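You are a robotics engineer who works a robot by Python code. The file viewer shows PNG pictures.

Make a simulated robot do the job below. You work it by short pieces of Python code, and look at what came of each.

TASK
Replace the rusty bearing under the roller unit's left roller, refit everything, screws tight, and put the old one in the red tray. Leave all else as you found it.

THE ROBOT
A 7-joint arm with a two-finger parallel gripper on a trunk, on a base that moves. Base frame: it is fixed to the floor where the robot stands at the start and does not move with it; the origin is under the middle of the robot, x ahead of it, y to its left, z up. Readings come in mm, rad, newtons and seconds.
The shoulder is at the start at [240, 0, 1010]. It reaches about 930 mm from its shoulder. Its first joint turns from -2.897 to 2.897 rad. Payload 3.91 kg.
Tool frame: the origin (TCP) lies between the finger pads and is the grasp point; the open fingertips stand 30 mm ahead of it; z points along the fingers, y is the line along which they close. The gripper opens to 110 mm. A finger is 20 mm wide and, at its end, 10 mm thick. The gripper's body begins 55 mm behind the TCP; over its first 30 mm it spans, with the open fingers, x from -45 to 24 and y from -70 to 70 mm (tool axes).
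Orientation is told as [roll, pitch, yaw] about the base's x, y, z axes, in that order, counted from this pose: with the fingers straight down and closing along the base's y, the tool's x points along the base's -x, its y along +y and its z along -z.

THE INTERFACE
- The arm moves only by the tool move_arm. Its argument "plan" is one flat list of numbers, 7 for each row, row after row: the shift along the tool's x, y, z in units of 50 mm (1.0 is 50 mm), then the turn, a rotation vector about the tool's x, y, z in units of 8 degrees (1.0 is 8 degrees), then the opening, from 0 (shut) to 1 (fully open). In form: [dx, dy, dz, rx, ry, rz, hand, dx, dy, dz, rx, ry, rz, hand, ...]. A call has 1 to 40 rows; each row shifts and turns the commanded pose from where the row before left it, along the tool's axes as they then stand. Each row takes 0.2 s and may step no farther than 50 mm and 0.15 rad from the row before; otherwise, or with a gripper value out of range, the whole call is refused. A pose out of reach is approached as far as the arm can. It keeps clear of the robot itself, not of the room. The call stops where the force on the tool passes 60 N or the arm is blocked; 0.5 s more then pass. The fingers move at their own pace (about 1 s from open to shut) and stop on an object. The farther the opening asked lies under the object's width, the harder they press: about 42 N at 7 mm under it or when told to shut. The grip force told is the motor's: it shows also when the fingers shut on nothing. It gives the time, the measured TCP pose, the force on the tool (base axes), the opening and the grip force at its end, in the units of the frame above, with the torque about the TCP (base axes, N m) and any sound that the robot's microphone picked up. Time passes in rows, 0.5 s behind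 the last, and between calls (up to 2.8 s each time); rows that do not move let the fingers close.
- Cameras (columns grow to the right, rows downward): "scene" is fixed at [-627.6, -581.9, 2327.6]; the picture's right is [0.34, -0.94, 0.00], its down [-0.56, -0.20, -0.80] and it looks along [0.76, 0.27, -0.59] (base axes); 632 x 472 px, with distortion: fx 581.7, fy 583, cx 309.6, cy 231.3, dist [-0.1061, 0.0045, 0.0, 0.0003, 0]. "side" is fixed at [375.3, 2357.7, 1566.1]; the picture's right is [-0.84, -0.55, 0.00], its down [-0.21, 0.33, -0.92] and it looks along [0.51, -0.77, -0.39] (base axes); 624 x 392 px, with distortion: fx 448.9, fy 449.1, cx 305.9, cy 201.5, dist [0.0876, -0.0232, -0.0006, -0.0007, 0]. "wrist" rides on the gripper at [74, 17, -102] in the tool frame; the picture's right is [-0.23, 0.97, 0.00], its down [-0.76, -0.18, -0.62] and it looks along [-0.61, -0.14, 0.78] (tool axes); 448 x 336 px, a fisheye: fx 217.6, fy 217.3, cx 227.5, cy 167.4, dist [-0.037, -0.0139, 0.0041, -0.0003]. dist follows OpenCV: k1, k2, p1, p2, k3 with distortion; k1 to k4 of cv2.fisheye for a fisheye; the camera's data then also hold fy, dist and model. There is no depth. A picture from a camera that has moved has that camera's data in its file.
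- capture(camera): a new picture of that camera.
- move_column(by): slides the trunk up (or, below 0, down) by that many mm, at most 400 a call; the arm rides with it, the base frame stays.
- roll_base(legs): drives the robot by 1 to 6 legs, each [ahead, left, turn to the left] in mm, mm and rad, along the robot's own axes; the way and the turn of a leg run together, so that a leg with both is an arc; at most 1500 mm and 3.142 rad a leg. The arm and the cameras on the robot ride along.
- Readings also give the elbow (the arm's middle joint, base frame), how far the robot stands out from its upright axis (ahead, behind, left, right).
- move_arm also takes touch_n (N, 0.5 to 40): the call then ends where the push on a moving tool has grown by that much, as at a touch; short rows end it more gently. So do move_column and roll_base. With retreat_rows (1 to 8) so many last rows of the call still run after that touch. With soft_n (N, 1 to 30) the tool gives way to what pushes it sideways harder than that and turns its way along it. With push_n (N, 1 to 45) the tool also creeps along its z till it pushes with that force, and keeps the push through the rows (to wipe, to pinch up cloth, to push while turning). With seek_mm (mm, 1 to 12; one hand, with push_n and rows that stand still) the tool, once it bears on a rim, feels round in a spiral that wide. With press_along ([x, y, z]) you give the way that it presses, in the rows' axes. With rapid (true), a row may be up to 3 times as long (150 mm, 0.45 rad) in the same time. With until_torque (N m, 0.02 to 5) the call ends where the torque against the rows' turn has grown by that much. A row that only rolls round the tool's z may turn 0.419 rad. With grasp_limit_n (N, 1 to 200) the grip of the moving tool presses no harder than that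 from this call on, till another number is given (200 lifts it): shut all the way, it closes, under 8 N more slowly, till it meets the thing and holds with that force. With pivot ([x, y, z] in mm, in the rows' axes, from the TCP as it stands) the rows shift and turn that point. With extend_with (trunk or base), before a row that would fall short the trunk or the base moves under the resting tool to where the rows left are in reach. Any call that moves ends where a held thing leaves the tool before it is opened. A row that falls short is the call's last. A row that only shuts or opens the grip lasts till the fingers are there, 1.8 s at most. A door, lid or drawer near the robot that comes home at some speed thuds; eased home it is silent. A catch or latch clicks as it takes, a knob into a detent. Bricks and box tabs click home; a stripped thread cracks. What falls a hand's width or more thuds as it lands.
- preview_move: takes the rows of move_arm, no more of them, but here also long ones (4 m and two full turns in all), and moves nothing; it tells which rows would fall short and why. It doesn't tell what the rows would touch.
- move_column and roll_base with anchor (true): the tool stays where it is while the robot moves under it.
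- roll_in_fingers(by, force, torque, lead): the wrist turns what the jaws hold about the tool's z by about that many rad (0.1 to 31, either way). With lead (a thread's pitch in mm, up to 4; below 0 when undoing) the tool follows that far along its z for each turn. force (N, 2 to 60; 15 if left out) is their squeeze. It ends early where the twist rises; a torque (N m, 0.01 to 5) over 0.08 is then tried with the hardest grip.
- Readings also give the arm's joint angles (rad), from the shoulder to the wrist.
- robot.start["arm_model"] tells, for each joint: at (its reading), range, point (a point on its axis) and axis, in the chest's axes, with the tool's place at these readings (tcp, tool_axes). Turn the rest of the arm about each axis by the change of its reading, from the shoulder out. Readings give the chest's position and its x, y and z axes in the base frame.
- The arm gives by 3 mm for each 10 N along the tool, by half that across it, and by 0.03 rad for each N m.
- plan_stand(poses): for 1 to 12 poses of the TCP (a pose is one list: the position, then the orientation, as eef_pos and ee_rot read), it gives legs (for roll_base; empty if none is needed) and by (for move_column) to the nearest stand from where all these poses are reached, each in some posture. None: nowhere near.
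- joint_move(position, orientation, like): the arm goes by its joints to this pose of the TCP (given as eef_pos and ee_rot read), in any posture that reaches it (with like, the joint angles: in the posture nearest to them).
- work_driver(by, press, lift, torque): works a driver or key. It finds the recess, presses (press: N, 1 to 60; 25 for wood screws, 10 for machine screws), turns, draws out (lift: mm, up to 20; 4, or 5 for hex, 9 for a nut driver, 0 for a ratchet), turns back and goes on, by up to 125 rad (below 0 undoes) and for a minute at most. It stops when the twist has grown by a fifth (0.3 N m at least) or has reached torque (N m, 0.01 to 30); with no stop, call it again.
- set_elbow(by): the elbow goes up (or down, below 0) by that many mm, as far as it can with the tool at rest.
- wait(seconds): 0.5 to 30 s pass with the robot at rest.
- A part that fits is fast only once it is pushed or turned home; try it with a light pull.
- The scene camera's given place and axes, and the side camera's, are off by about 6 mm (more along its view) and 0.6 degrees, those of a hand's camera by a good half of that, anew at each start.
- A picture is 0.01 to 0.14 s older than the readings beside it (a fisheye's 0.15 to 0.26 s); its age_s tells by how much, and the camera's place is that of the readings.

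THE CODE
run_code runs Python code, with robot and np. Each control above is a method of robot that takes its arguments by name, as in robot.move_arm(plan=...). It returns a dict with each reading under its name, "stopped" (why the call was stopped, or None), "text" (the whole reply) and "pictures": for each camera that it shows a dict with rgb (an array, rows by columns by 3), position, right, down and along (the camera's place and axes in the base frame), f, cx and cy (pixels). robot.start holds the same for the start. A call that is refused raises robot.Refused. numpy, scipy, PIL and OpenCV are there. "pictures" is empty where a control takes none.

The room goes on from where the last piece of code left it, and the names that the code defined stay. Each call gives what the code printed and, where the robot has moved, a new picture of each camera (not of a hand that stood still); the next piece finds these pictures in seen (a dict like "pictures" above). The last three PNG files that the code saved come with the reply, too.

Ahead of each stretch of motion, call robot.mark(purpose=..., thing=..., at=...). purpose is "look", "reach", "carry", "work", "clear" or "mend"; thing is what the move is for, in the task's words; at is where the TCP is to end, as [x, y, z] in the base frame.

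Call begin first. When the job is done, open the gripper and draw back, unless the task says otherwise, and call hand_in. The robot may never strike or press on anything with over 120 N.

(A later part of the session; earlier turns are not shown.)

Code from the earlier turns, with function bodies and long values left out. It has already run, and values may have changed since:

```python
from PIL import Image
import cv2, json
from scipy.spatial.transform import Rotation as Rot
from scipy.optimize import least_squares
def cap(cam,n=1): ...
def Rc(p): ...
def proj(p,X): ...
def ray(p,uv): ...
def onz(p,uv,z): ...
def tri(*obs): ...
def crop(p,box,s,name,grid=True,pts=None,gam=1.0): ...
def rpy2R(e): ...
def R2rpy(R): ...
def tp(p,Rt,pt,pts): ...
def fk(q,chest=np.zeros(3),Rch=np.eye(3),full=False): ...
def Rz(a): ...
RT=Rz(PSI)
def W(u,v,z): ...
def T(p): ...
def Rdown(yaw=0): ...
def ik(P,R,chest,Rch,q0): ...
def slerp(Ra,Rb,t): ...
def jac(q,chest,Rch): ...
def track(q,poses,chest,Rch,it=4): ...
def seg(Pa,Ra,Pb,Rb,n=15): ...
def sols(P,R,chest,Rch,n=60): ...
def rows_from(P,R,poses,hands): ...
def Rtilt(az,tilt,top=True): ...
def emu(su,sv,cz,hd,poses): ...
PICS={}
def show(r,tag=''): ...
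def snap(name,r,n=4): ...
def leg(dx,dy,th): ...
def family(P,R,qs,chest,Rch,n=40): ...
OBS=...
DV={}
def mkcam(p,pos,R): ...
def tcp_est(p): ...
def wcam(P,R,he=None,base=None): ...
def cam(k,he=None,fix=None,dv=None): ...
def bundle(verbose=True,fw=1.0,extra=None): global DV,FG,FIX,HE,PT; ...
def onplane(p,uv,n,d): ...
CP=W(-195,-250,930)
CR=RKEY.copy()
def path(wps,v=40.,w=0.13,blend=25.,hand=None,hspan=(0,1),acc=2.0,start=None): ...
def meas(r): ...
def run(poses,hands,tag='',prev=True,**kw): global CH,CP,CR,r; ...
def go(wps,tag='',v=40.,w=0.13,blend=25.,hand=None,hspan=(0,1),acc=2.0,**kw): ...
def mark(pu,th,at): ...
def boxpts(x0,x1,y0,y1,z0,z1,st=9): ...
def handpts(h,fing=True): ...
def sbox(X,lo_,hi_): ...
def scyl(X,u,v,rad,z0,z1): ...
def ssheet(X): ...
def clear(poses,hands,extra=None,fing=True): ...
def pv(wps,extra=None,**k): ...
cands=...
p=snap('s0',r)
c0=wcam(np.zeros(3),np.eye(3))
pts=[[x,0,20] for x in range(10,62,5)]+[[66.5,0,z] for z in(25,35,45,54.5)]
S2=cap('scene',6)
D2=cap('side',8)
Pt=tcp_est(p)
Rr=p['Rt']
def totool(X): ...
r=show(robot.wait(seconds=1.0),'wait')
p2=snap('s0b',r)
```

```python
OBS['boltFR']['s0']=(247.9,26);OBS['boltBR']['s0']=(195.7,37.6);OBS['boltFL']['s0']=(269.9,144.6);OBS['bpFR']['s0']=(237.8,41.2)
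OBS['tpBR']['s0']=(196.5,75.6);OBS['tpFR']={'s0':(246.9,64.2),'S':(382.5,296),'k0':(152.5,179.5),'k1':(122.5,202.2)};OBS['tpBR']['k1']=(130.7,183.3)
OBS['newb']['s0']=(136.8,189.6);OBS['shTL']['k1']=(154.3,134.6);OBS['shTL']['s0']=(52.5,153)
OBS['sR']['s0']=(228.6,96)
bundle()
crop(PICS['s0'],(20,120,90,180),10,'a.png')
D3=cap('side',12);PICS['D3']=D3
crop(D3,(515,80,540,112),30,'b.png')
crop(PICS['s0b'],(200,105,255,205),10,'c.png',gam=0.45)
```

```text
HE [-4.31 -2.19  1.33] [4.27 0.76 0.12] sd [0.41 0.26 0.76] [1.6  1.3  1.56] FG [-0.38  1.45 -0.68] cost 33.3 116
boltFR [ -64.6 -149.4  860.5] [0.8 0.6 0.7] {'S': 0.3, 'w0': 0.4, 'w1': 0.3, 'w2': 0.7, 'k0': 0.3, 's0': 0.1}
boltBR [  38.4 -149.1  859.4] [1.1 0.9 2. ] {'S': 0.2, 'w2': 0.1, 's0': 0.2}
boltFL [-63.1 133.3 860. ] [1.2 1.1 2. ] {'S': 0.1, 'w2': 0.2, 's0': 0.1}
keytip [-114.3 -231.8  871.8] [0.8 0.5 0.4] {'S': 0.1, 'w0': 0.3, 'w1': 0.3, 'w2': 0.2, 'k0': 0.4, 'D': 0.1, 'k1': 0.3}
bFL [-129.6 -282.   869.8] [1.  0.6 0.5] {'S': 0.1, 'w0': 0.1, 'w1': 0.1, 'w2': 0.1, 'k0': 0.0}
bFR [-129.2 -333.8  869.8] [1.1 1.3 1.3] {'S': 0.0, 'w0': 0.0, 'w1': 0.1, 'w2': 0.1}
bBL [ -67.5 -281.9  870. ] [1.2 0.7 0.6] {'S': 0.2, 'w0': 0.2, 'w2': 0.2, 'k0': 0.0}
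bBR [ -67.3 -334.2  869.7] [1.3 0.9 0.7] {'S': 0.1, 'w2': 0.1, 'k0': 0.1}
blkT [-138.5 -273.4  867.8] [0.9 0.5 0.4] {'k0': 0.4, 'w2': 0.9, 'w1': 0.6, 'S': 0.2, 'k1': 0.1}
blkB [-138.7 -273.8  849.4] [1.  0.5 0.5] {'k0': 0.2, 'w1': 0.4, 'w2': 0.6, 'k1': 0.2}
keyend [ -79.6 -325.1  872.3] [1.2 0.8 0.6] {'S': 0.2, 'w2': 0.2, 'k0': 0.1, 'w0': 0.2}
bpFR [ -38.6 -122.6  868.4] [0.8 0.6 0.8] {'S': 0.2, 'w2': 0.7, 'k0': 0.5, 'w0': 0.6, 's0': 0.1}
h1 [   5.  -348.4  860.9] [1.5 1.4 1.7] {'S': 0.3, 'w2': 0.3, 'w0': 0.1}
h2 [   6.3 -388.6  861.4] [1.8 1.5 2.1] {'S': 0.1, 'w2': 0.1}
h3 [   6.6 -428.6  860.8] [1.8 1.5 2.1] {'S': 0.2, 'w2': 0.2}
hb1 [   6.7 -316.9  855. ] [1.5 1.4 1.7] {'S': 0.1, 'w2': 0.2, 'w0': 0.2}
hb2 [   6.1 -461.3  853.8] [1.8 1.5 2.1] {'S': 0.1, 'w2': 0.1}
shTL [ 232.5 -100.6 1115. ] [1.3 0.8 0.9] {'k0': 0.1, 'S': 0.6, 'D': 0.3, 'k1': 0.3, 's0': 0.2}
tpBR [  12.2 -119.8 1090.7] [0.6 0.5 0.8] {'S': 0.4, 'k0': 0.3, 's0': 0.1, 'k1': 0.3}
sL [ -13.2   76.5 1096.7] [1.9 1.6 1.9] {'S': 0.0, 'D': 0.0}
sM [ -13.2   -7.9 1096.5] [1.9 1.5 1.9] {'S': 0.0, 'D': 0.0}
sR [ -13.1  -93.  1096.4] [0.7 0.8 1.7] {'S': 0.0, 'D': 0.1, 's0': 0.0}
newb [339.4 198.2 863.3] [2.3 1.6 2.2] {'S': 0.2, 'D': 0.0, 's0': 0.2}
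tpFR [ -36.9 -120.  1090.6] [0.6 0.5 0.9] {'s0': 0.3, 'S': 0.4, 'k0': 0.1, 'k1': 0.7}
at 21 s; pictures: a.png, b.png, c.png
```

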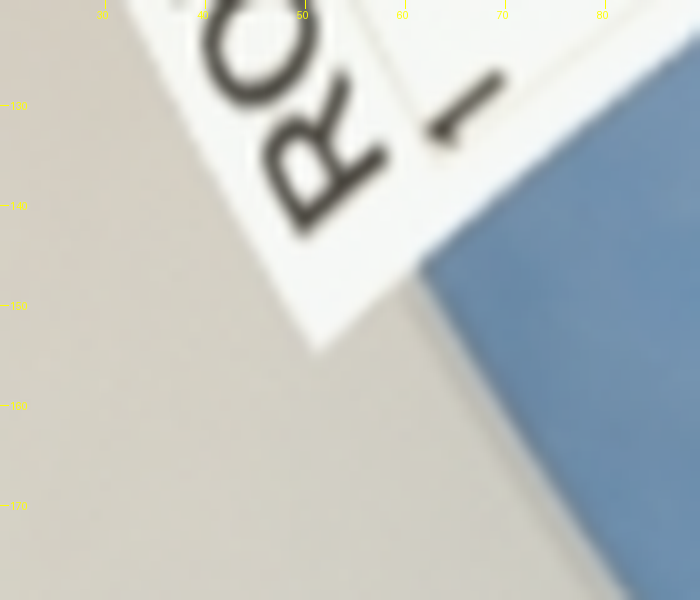

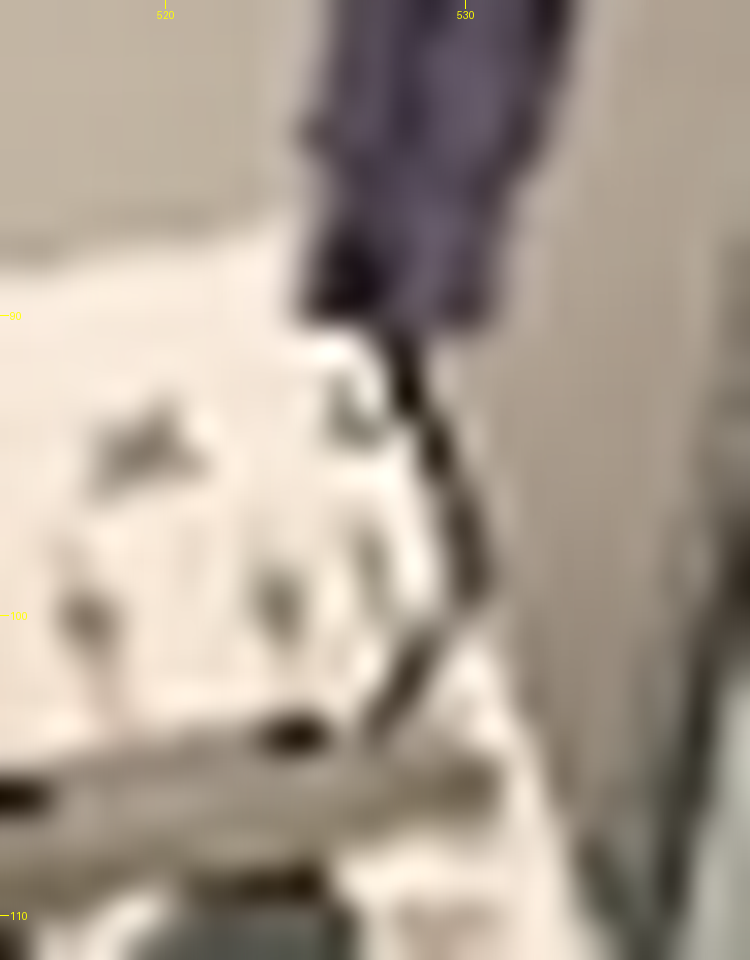

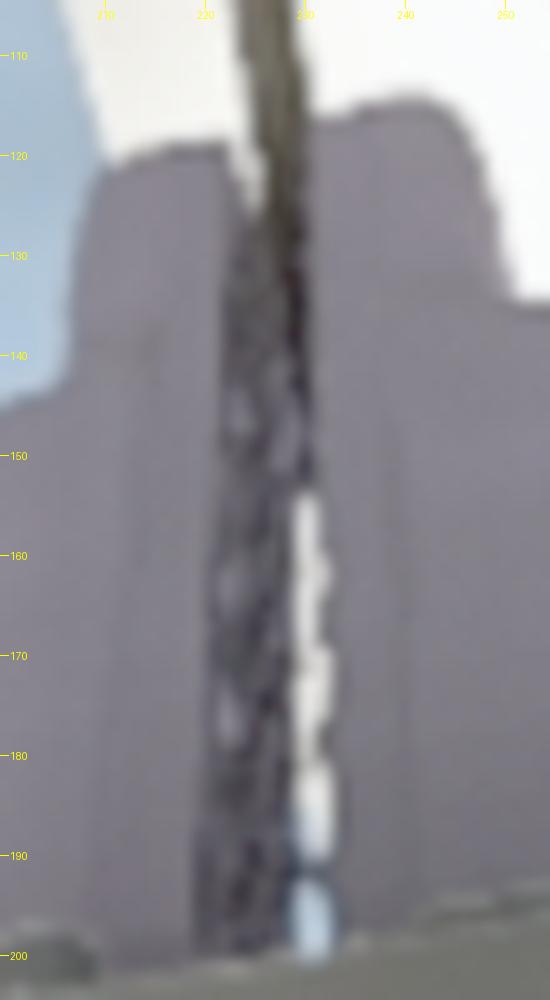

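```python
OBS['shTL']['s0']=(51.2,155);bundle(False)
KL,KS,KRb=93.3,34.7,8.
def keyline(x,z,th,n=1.0):
    # (x,z): corner point of the two arms in the tool frame; th: droop
    a=[(-s,0) for s in np.arange(KL,KRb,-n)]+[(-KRb+KRb*np.sin(t),KRb-KRb*np.cos(t)) for t in np.linspace(0,np.pi/2,12)]+[(0,s) for s in np.r_[np.arange(KRb,KS,n),KS]]
    a=np.array(a);c,s=np.cos(th),np.sin(th)
    return np.stack([x+c*a[:,0]-s*a[:,1],0*a[:,0],z+s*a[:,0]+c*a[:,1]],1)
c0=wcam(np.zeros(3),np.eye(3));dD=cam('D3');Pt=tcp_est(PICS['s0'])+DV['s0'][:3];Rr=PICS['s0']['Rt']
def f(x):
    K=keyline(*x);uv=proj(c0,K);sc=217/np.linalg.norm(K-c0['position'],axis=1)*2.6
    e=[uv[0,1]+sc[0]*.9-153.5,(uv[:,1]-sc).min()-56,uv[-1,1]+sc[-1]*0.5-77]
    u2=proj(dD,K@Rr.T+Pt)
    for q in[(527.8,92),(529,95),(530,98),(528.3,101.7)]: e.append(np.linalg.norm(u2-q,axis=1).min()*1.5)
    e+=list((u2[-1]-(526.8,104.1))*1.5)
    return np.array(e)
s=least_squares(f,[44,78,0.85]);print(s.x,s.fun);K=keyline(*s.x);print('free',K[0],'tip',K[-1],T(K[-1]@Rr.T+Pt))
print(K[:50:5])
crop(PICS['s0b'],(190,40,260,160),8,'a.png',gam=0.55,pts=proj(c0,K[::4]))
crop(D3,(515,80,540,112),24,'b.png',pts=proj(dD,K[::4]@Rr.T+Pt))
```

```text
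HE [-4.23 -2.17  1.67] [5.14 0.81 0.09] sd [0.4  0.26 0.75] [1.59 1.3  1.56] FG [-0.38  1.43 -0.46] cost 32.3 116
[45.34 89.09  1.01] [ 0.76 -2.93  2.    0.81  0.26  1.03  1.03 -1.32  1.74]
free [-4.32 -0.   10.1 ] tip [ 15.97   0.   107.56] [ -14.   -110.02 1088.29]
[[-4.32 -0.   10.1 ]
 [-1.66 -0.   14.34]
 [ 1.   -0.   18.57]
 [ 3.66 -0.   22.8 ]
 [ 6.32 -0.   27.04]
 [ 8.98 -0.   31.27]
 [11.65 -0.   35.5 ]
 [14.31 -0.   39.73]
 [16.97 -0.   43.97]
 [19.63 -0.   48.2 ]]
at 21 s; pictures: a.png, b.png
```

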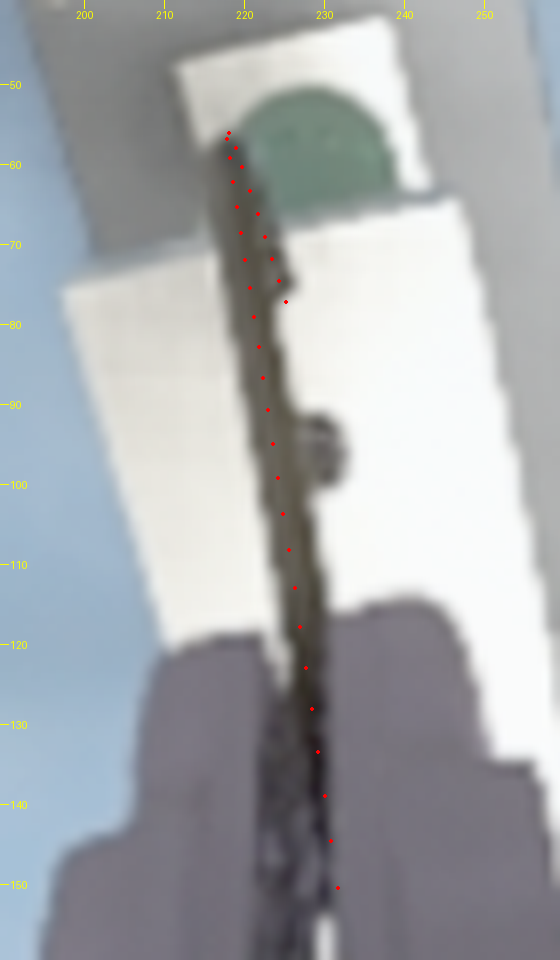

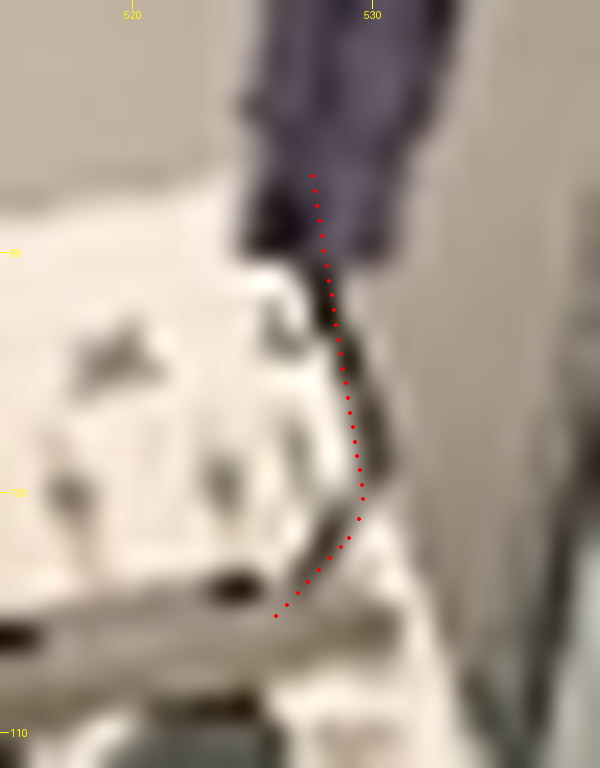

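```python
mark('mend','hex key',CP+[0,0,3])
go([(CP+np.array([0,0,3.]),CR)],'up3',v=3)
p=snap('s1',r)
r2=show(robot.wait(seconds=0.6),'wait')
p2=snap('s1b',r2)
def side(ps,box,s,name,gam=0.55):
    ims=[]
    for q in ps:
        crop(q,box,s,'t.png',gam=gam);ims.append(Image.open('t.png').copy())
    import os;os.remove('t.png')
    o=Image.new('RGB',(sum(i.width for i in ims),ims[0].height))
    for k,i in enumerate(ims): o.paste(i,(k*i.width,0))
    o.save(name)
side([PICS['s0b'],p,p2],(195,40,255,170),7,'a.png')
```

```text
up3 t 22.9 stop None | T [ -13.9  -96.4 1197.5] F [ 0.1 -0.6 -0.3] tq [0.01 0.01 0.02] w 3.5 ff 41.7
   q [0.503, 2.021, -1.422, 1.379, 1.991, -1.785, -0.927] elbow [-313. -282. 1310.] chest z 1149.2 {}
   meas-cmd [ 0.1 -1.4 -0.5] [ 0.1 -0.4 -1.3] [ 1. -2. -0.]
wait t 23.5 stop None | T [ -13.9  -96.4 1197.5] F [ 0.4 -0.7 -0.5] tq [ 0.01 -0.02 -0.02] w 3.5 ff 42.5
   q [0.503, 2.021, -1.422, 1.379, 1.991, -1.785, -0.927] elbow [-313. -282. 1310.] chest z 1149.2 {}
at 24 s; pictures: scene, wrist, side, a.png
```

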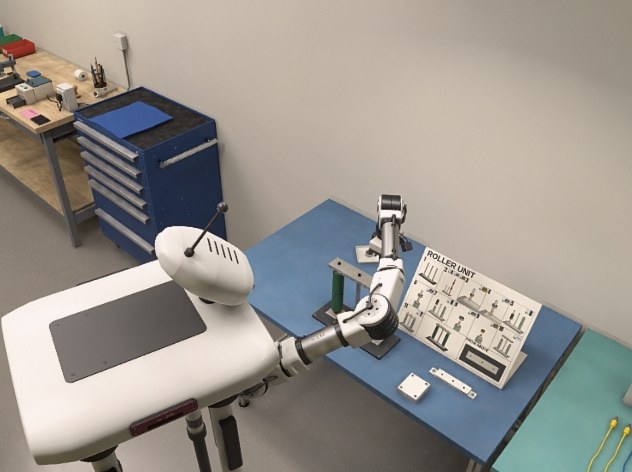

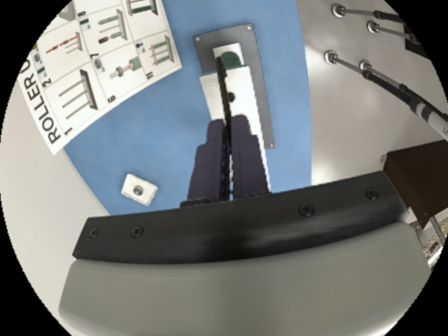

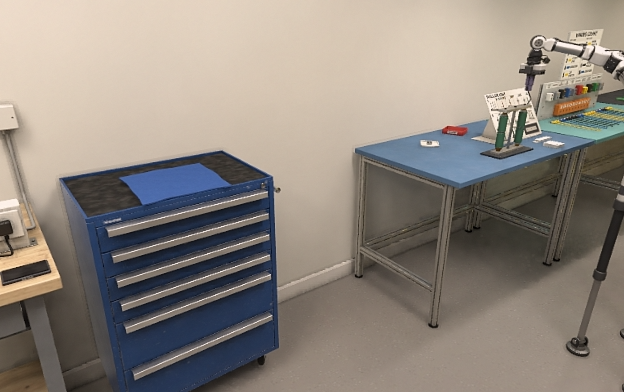

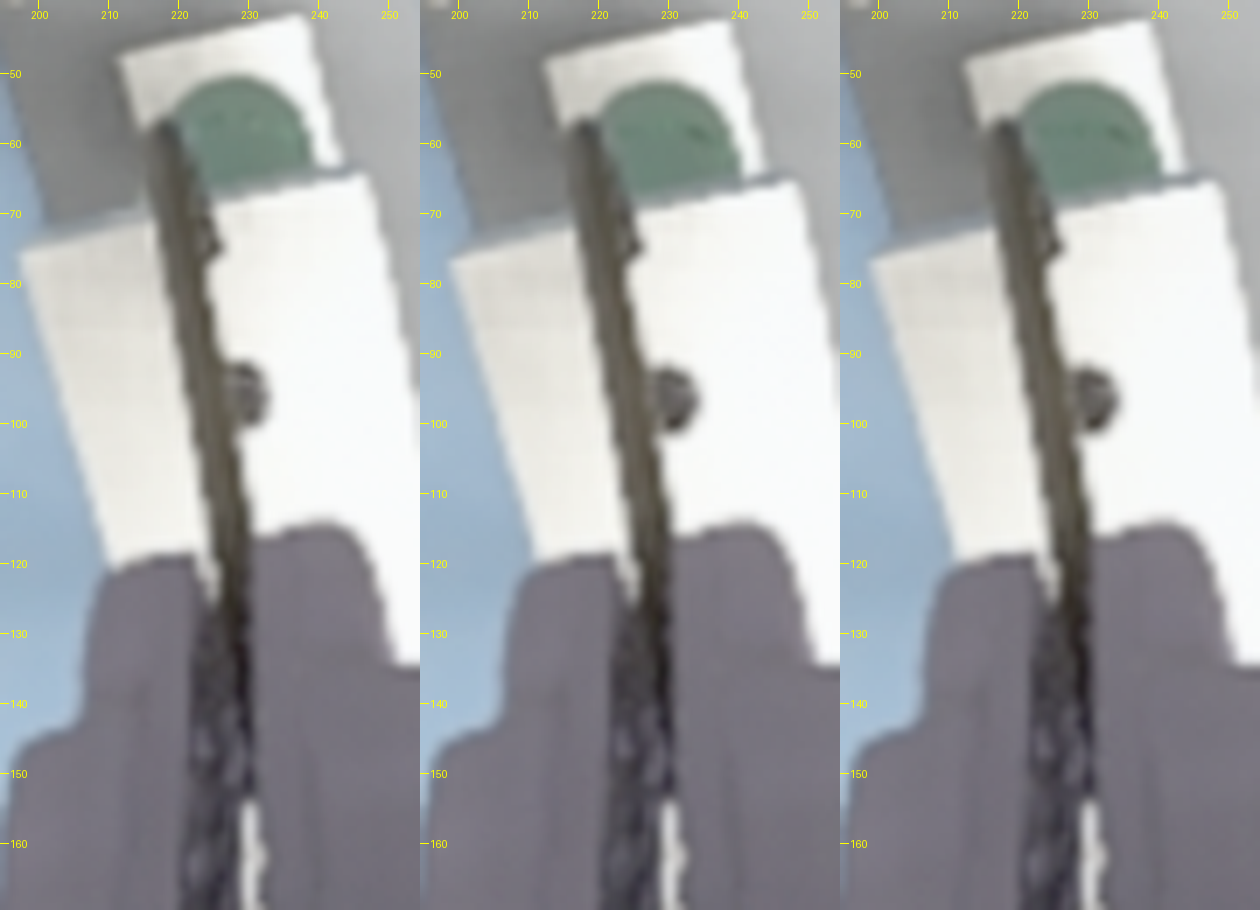

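```python
P0=CP.copy()
mark('mend','hex key',P0+RT@[0,19,-8])
ps=[(P0+RT@np.array(d),CR) for d in[(0,1,-1.5),(0,3.5,-3.2),(0,7,-4.4),(0,11,-5.5),(0,15,-6.8),(0,18,-7.8),(0,19,-8.2),(0,19,-8.2),(0,19,-8.2),(0,19,-8.2)]]
run(ps,[0]*len(ps),'roll1',touch_n=12)
p=snap('s2',r)
side([PICS['s1'],p],(190,25,255,170),7,'a.png')
D4=cap('side',8);crop(D4,(510,80,540,112),24,'b.png')
```

```text
roll1 t 25.7 stop None | T [ -15.1  -76.4 1191.8] F [-0.4 -1.7  5.8] tq [-0.25  0.01 -0.01] w 3.5 ff 41.9
   q [0.473, 2.018, -1.424, 1.395, 1.983, -1.78, -0.881] elbow [-306. -272. 1310.] chest z 1149.3 {}
   meas-cmd [-1.1 -0.4  2. ] [-0.9 -0.7  3.2] [-9. -5. -1.]
at 26 s; pictures: scene, wrist, side, a.png, b.png
```

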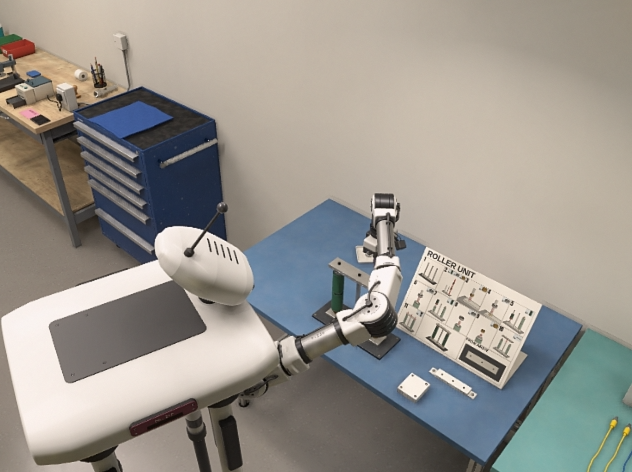

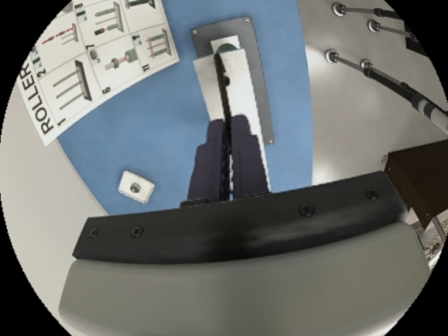

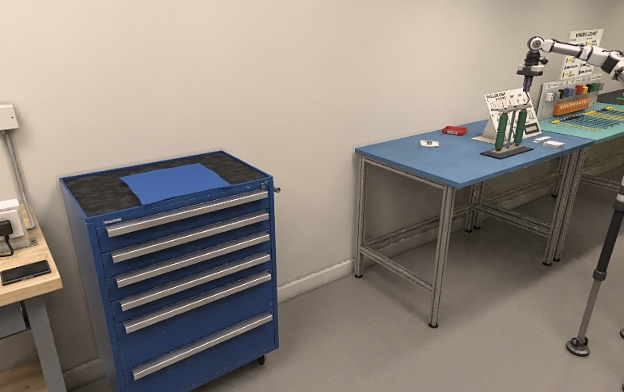

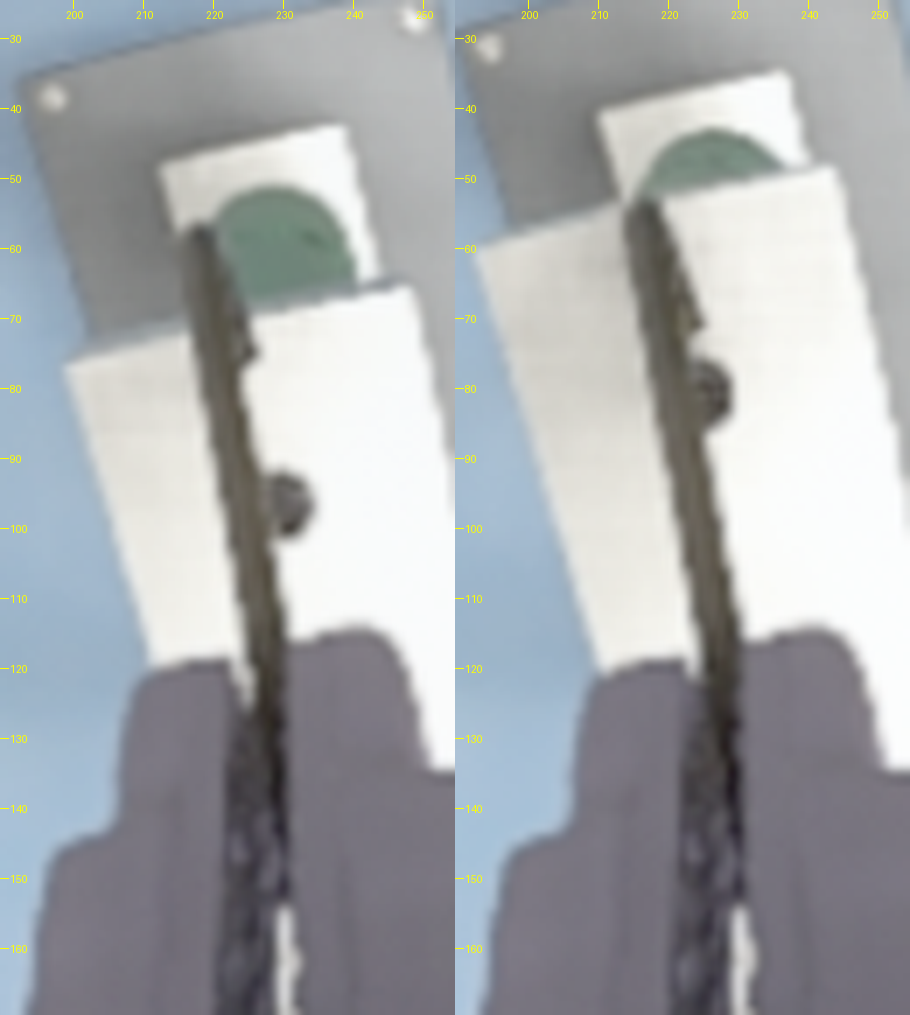

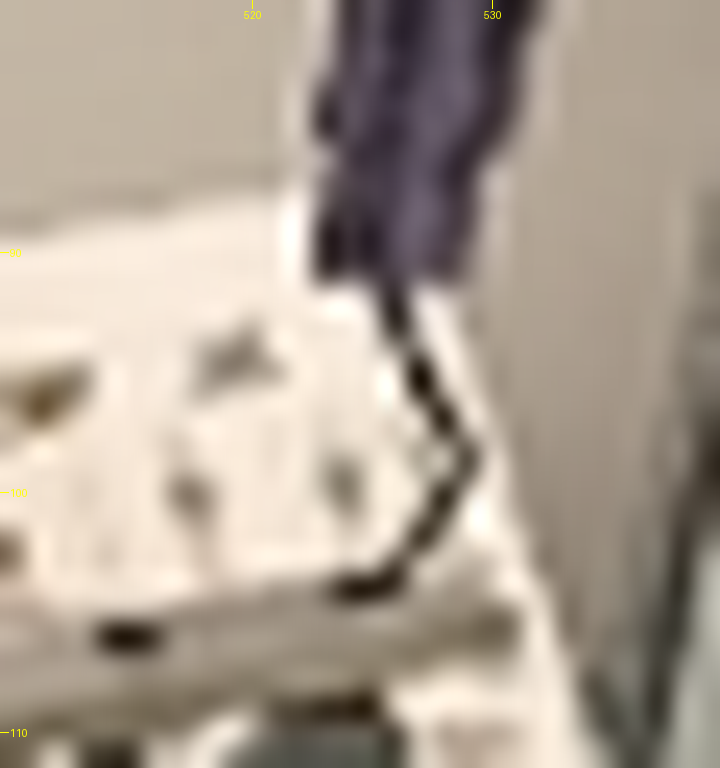

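```python
def arc(phi0,phi1,n,rho=83.,dz=0.):
    P0=CP.copy();s=np.sin(np.linspace(0,np.pi/2,n+1)[1:])**2
    ph=np.radians(phi0+(phi1-phi0)*s);p0=np.radians(phi0)
    return [(P0+RT@np.array([0,rho*(np.sin(a)-np.sin(p0)),rho*(np.cos(a)-np.cos(p0))+dz*k]),CR) for a,k in zip(ph,s)]
ps=arc(21,41,9,dz=0.5);ps+=[ps[-1]]*2
mark('mend','hex key',ps[-1][0])
run(ps,[0]*len(ps),'roll2',touch_n=10)
p=snap('s3',r)
side([PICS['s2'],p],(185,15,255,170),7,'a.png')
D4=cap('side',8);crop(D4,(508,80,538,112),24,'b.png')
```

```text
roll2 t 28.1 stop None | T [ -14.5  -51.9 1177.8] F [ 0.3 -2.8  3.9] tq [-0.43 -0.01 -0.01] w 3.5 ff 41.8
   q [0.431, 2.011, -1.452, 1.421, 1.979, -1.751, -0.829] elbow [-297. -262. 1307.] chest z 1150.9 {}
   meas-cmd [-0.5 -0.6  2.3] [-1.4 -1.3  3.2] [-16.  -5.  -3.]
at 28 s; pictures: scene, wrist, side, a.png, b.png
```

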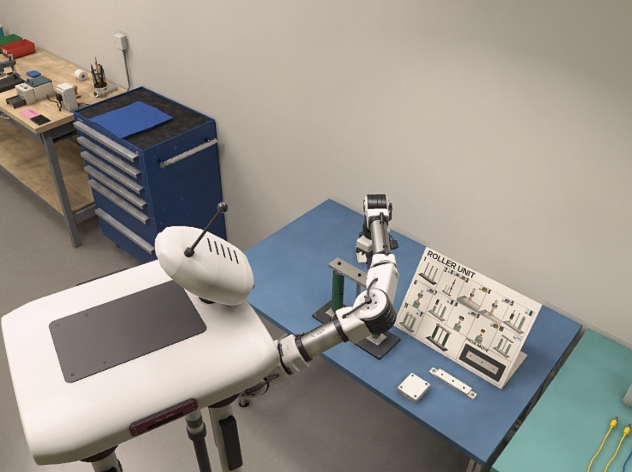

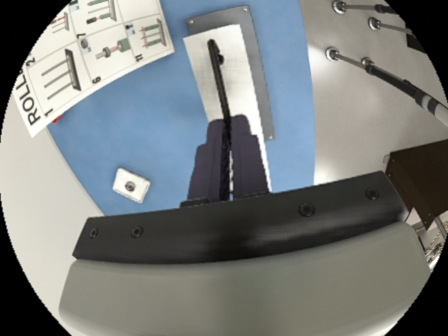

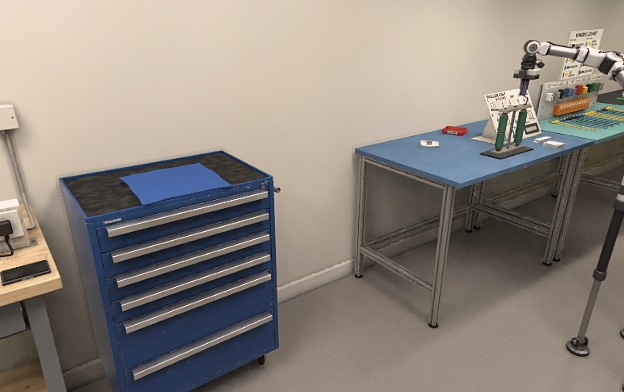

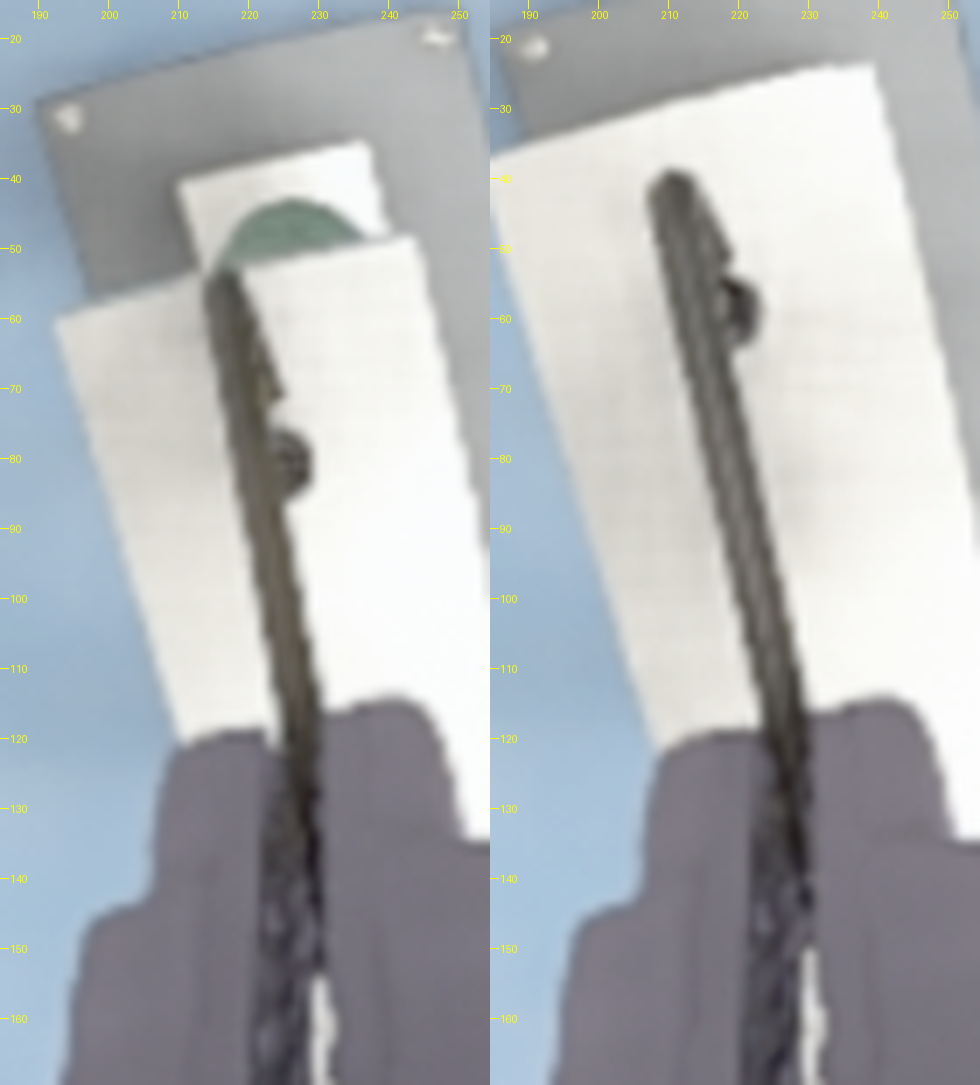

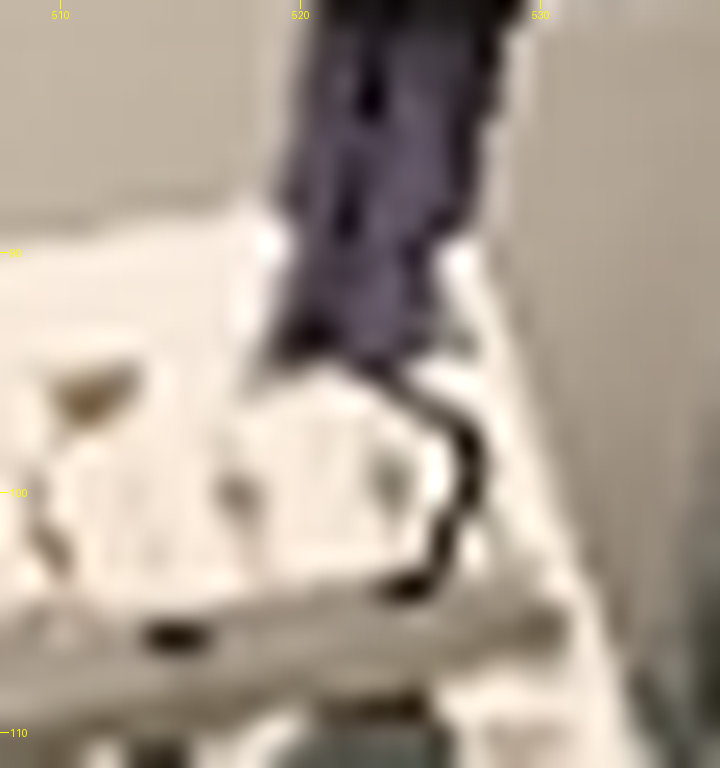

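```python
ps=arc(41,62,9,dz=0.0);ps+=[ps[-1]]*2
mark('mend','hex key',ps[-1][0])
run(ps,[0]*len(ps),'roll3',touch_n=10)
p=snap('s4',r)
side([PICS['s3'],p],(175,5,255,170),7,'a.png')
D4=cap('side',8);crop(D4,(505,80,535,112),24,'b.png')
```

```text
roll3 t 30.5 stop None | T [ -14.   -32.8 1154. ] F [-0.6 -3.1  1.3] tq [-0.32 -0.01 -0.05] w 3.5 ff 42.0
   q [0.408, 1.99, -1.482, 1.459, 1.97, -1.705, -0.784] elbow [-291. -260. 1298.] chest z 1150.5 {}
   meas-cmd [-0.  -0.3  2.2] [-1.6 -1.5  2.4] [-14.  -2.  -3.]
at 31 s; pictures: scene, wrist, side, a.png, b.png
```

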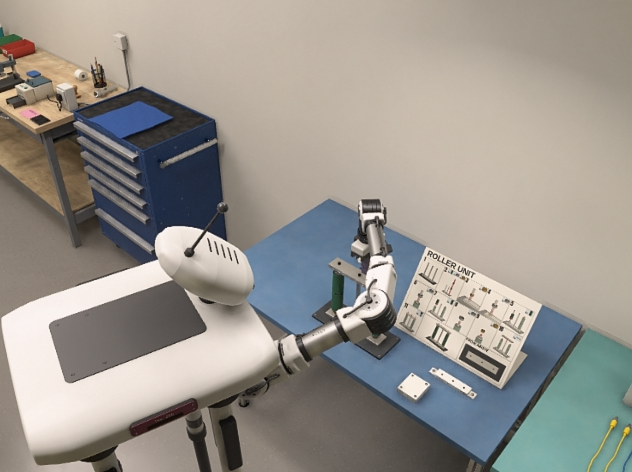

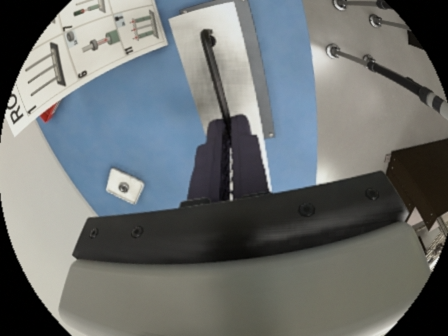

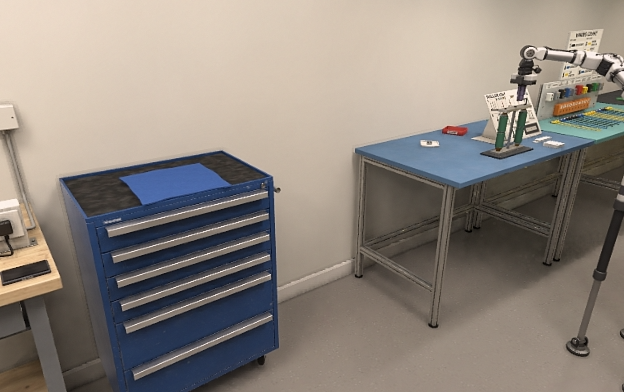

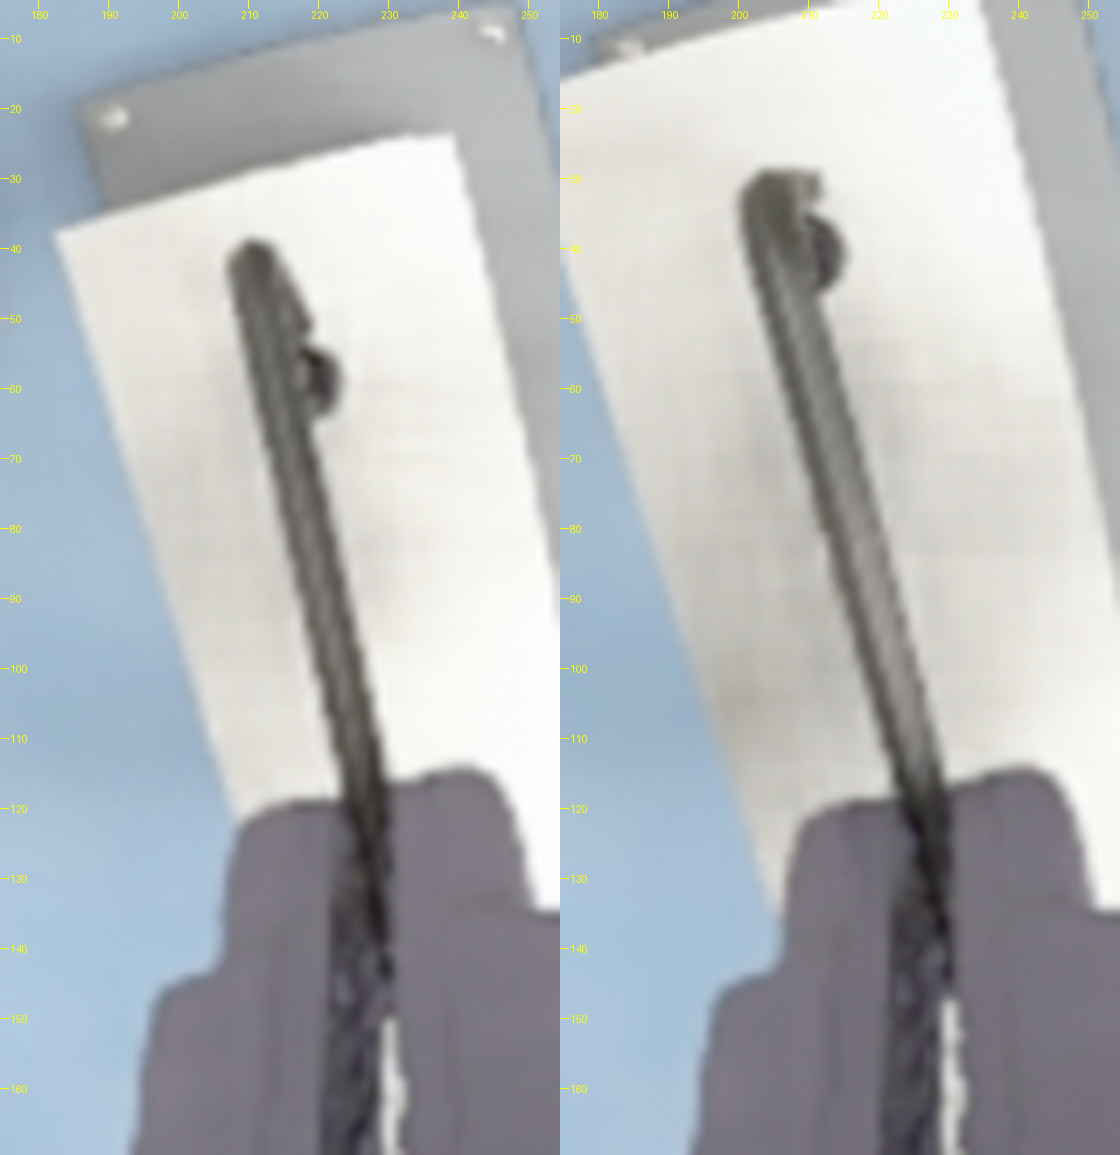

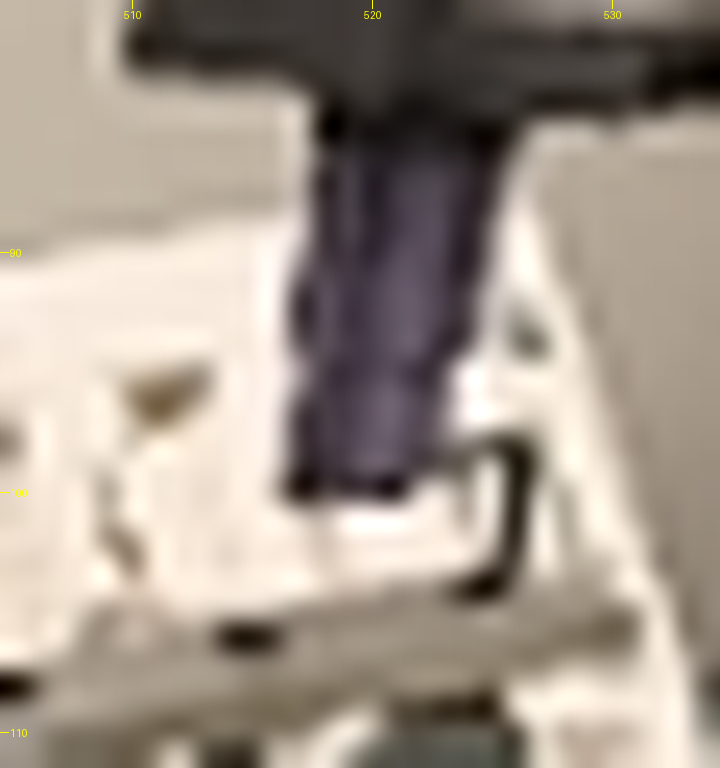

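```python
from scipy.optimize import minimize
from scipy.ndimage import gaussian_filter, grey_closing
def keysecs(x,z,th,y0=0,yaw=0,roll=0,af=4.0,ks=None,rb=None):
    ks=ks or KS;rb=rb or KRb
    C=[(-s,0,0.) for s in(60,50,40,30,20,rb)]+[(-rb+rb*np.sin(t),rb-rb*np.cos(t),t) for t in np.linspace(0,np.pi/2,7)[1:]]+[(0,ks,np.pi/2)]
    out=[]
    for a,b,t in C:
        n=np.array([-np.sin(t),0,np.cos(t)])
        out.append([np.array([a,0,b])+af/np.sqrt(3)*(np.cos(k)*n+np.sin(k)*np.array([0,1,0])) for k in np.arange(6)*np.pi/3])
    out=np.array(out)
    Rm=Rot.from_euler('zyx',[yaw,-th,roll]).as_matrix()
    out=out@Rm.T+np.array([x,y0,z]);return out
def rmask(c,hulls,box,ss=6,sig=0.75):
    m=np.zeros(((box[3]-box[1])*ss,(box[2]-box[0])*ss),np.uint8)
    for h in hulls:
        uv=(proj(c,h)-np.array(box[:2])+.5)*ss-.5
        cv2.fillConvexPoly(m,cv2.convexHull((uv*16).round().astype(np.int32)),255,cv2.LINE_AA,4)
    return gaussian_filter(cv2.resize(m.astype(np.float32)/255,(box[2]-box[0],box[3]-box[1]),interpolation=cv2.INTER_AREA),sig)
def cylpts(c,rad,z0,z1,n=24):
    a=np.linspace(0,2*np.pi,n,endpoint=False);return np.r_[[[c[0]+rad*np.cos(t),c[1]+rad*np.sin(t),z0] for t in a],[[c[0]+rad*np.cos(t),c[1]+rad*np.sin(t),z1] for t in a]]
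def alpha(p,box,fg=0.42):
    g=p['rgb'].astype(float).mean(2);bg=gaussian_filter(grey_closing(g,size=(21,21)),2)
    return np.clip((1-g/bg)/(1-fg),0,1)[box[1]:box[3],box[0]:box[2]]
def fitkey(p,x0,free,box=(193,20,232,108),zplate=None,show_=True,fg=0.42):
    # x: kx,kz,th,y0,yaw,af,rb, head x,y (tool), head radius
    A=alpha(p,box,fg);c=wcam(np.zeros(3),np.eye(3));x0=np.array(x0,float)
    sc=np.array([.3,.5,.01,.2,.004,.1,.5,.3,.3,.1])
    def mk(y):
        x=x0.copy();x[free]+=y*sc[free];S=keysecs(x[0],x[1],x[2],x[3],x[4],0,x[5],rb=x[6])
        H=[np.r_[S[i],S[i+1]] for i in range(len(S)-1)]
        if zplate: H.append(cylpts(x[7:9],x[9],zplate-5,zplate))
        return x,rmask(c,H,box),S
    s=least_squares(lambda y:(mk(y-10)[1]-A).ravel(),np.zeros(len(free))+10,diff_step=0.06,loss='soft_l1',f_scale=0.15)
    x,m,S=mk(s.x-10)
    if show_: Image.fromarray((np.clip(np.hstack([A,m,0.5+A-m]),0,1)*255).astype(np.uint8)).resize((3*A.shape[1]*9,A.shape[0]*9),Image.BICUBIC).save('a.png')
    return x,s.cost,S[-1].mean(0)
for zc in(27,29.6,32):
    print(zc,fitkey(PICS['s4'],[70,zc,0.08,0,0,4.2,9,60,1,4.25],[0,2,3,4,5,6,7,8,9],zplate=64.3))
```

```text
code38:24: RuntimeWarning: invalid value encountered in divide
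  return np.clip((1-g/bg)/(1-fg),0,1)[box[1]:box[3],box[0]:box[2]]
27 (array([67.1 , 27.  ,  0.02,  0.24,  0.01,  4.92,  7.11, 59.1 , -1.61,  4.9 ]), np.float64(10.730278024228816), array([66.34,  0.24, 61.69]))
29.6 (array([67.1 , 29.6 ,  0.03, -0.07,  0.  ,  5.02,  7.74, 59.13, -1.74,  5.02]), np.float64(10.724727131476497), array([66.21, -0.07, 64.29]))
32 (array([67.45, 32.  ,  0.04, -0.37,  0.  ,  5.12,  9.84, 59.  , -1.2 ,  4.58]), np.float64(10.844758996403137), array([66.12, -0.37, 66.67]))
at 31 s; pictures: a.png
```

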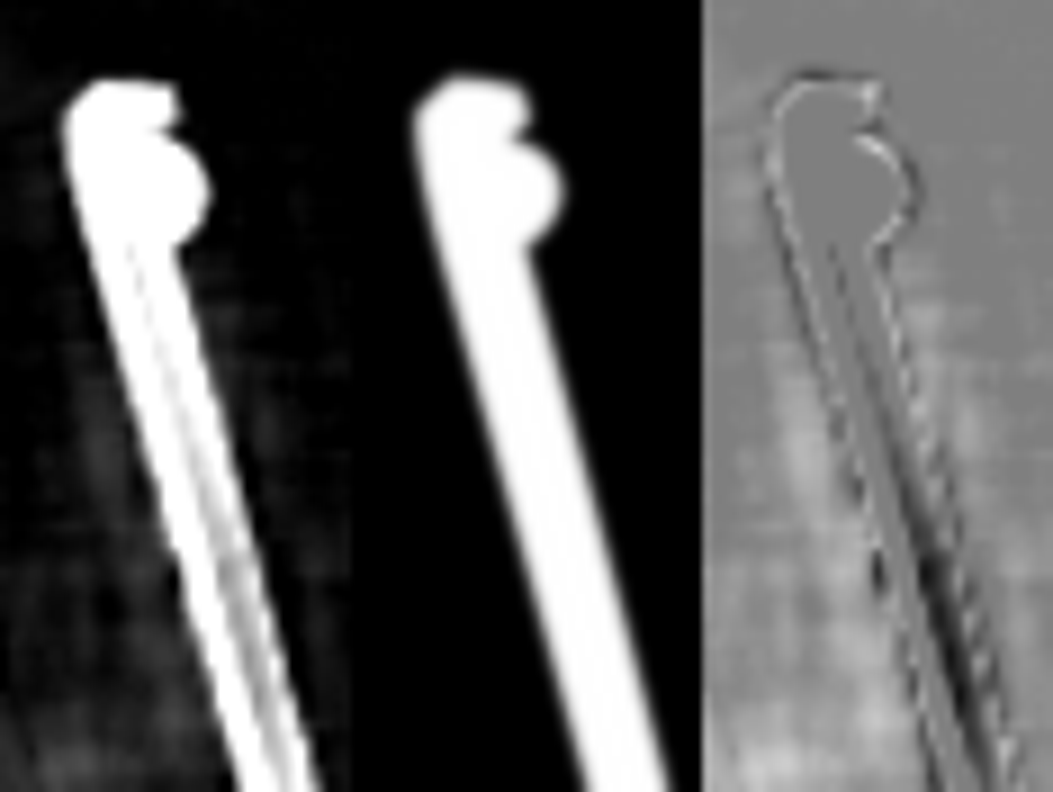

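```python
print(T(CP))
tg=W(-12.8,-26.8,1165.5)
mark('reach','right screw',tg)
go([(CP+RT@[0,-0.7,6],CR),(CP+RT@[0,0,12.5],CR),(tg,CR)],'over R',v=5,blend=4)
p=snap('s5',r,6)
side([PICS['s4'],p],(185,15,235,70),12,'b.png')
```

```text
[ -14.    -32.46 1151.78]
over R t 31.9 stop None | T [ -13.2  -27.8 1164.9] F [-0.1  0.7  0.1] tq [ 0.    0.   -0.01] w 3.5 ff 42.4
   q [0.393, 1.995, -1.464, 1.429, 1.977, -1.724, -0.789] elbow [-286. -254. 1300.] chest z 1150.5 {}
   meas-cmd [-0.4 -1.  -0.6] [-0.3 -2.4  0.9] [-0. -3. -1.]
at 32 s; pictures: scene, wrist, side, b.png
```

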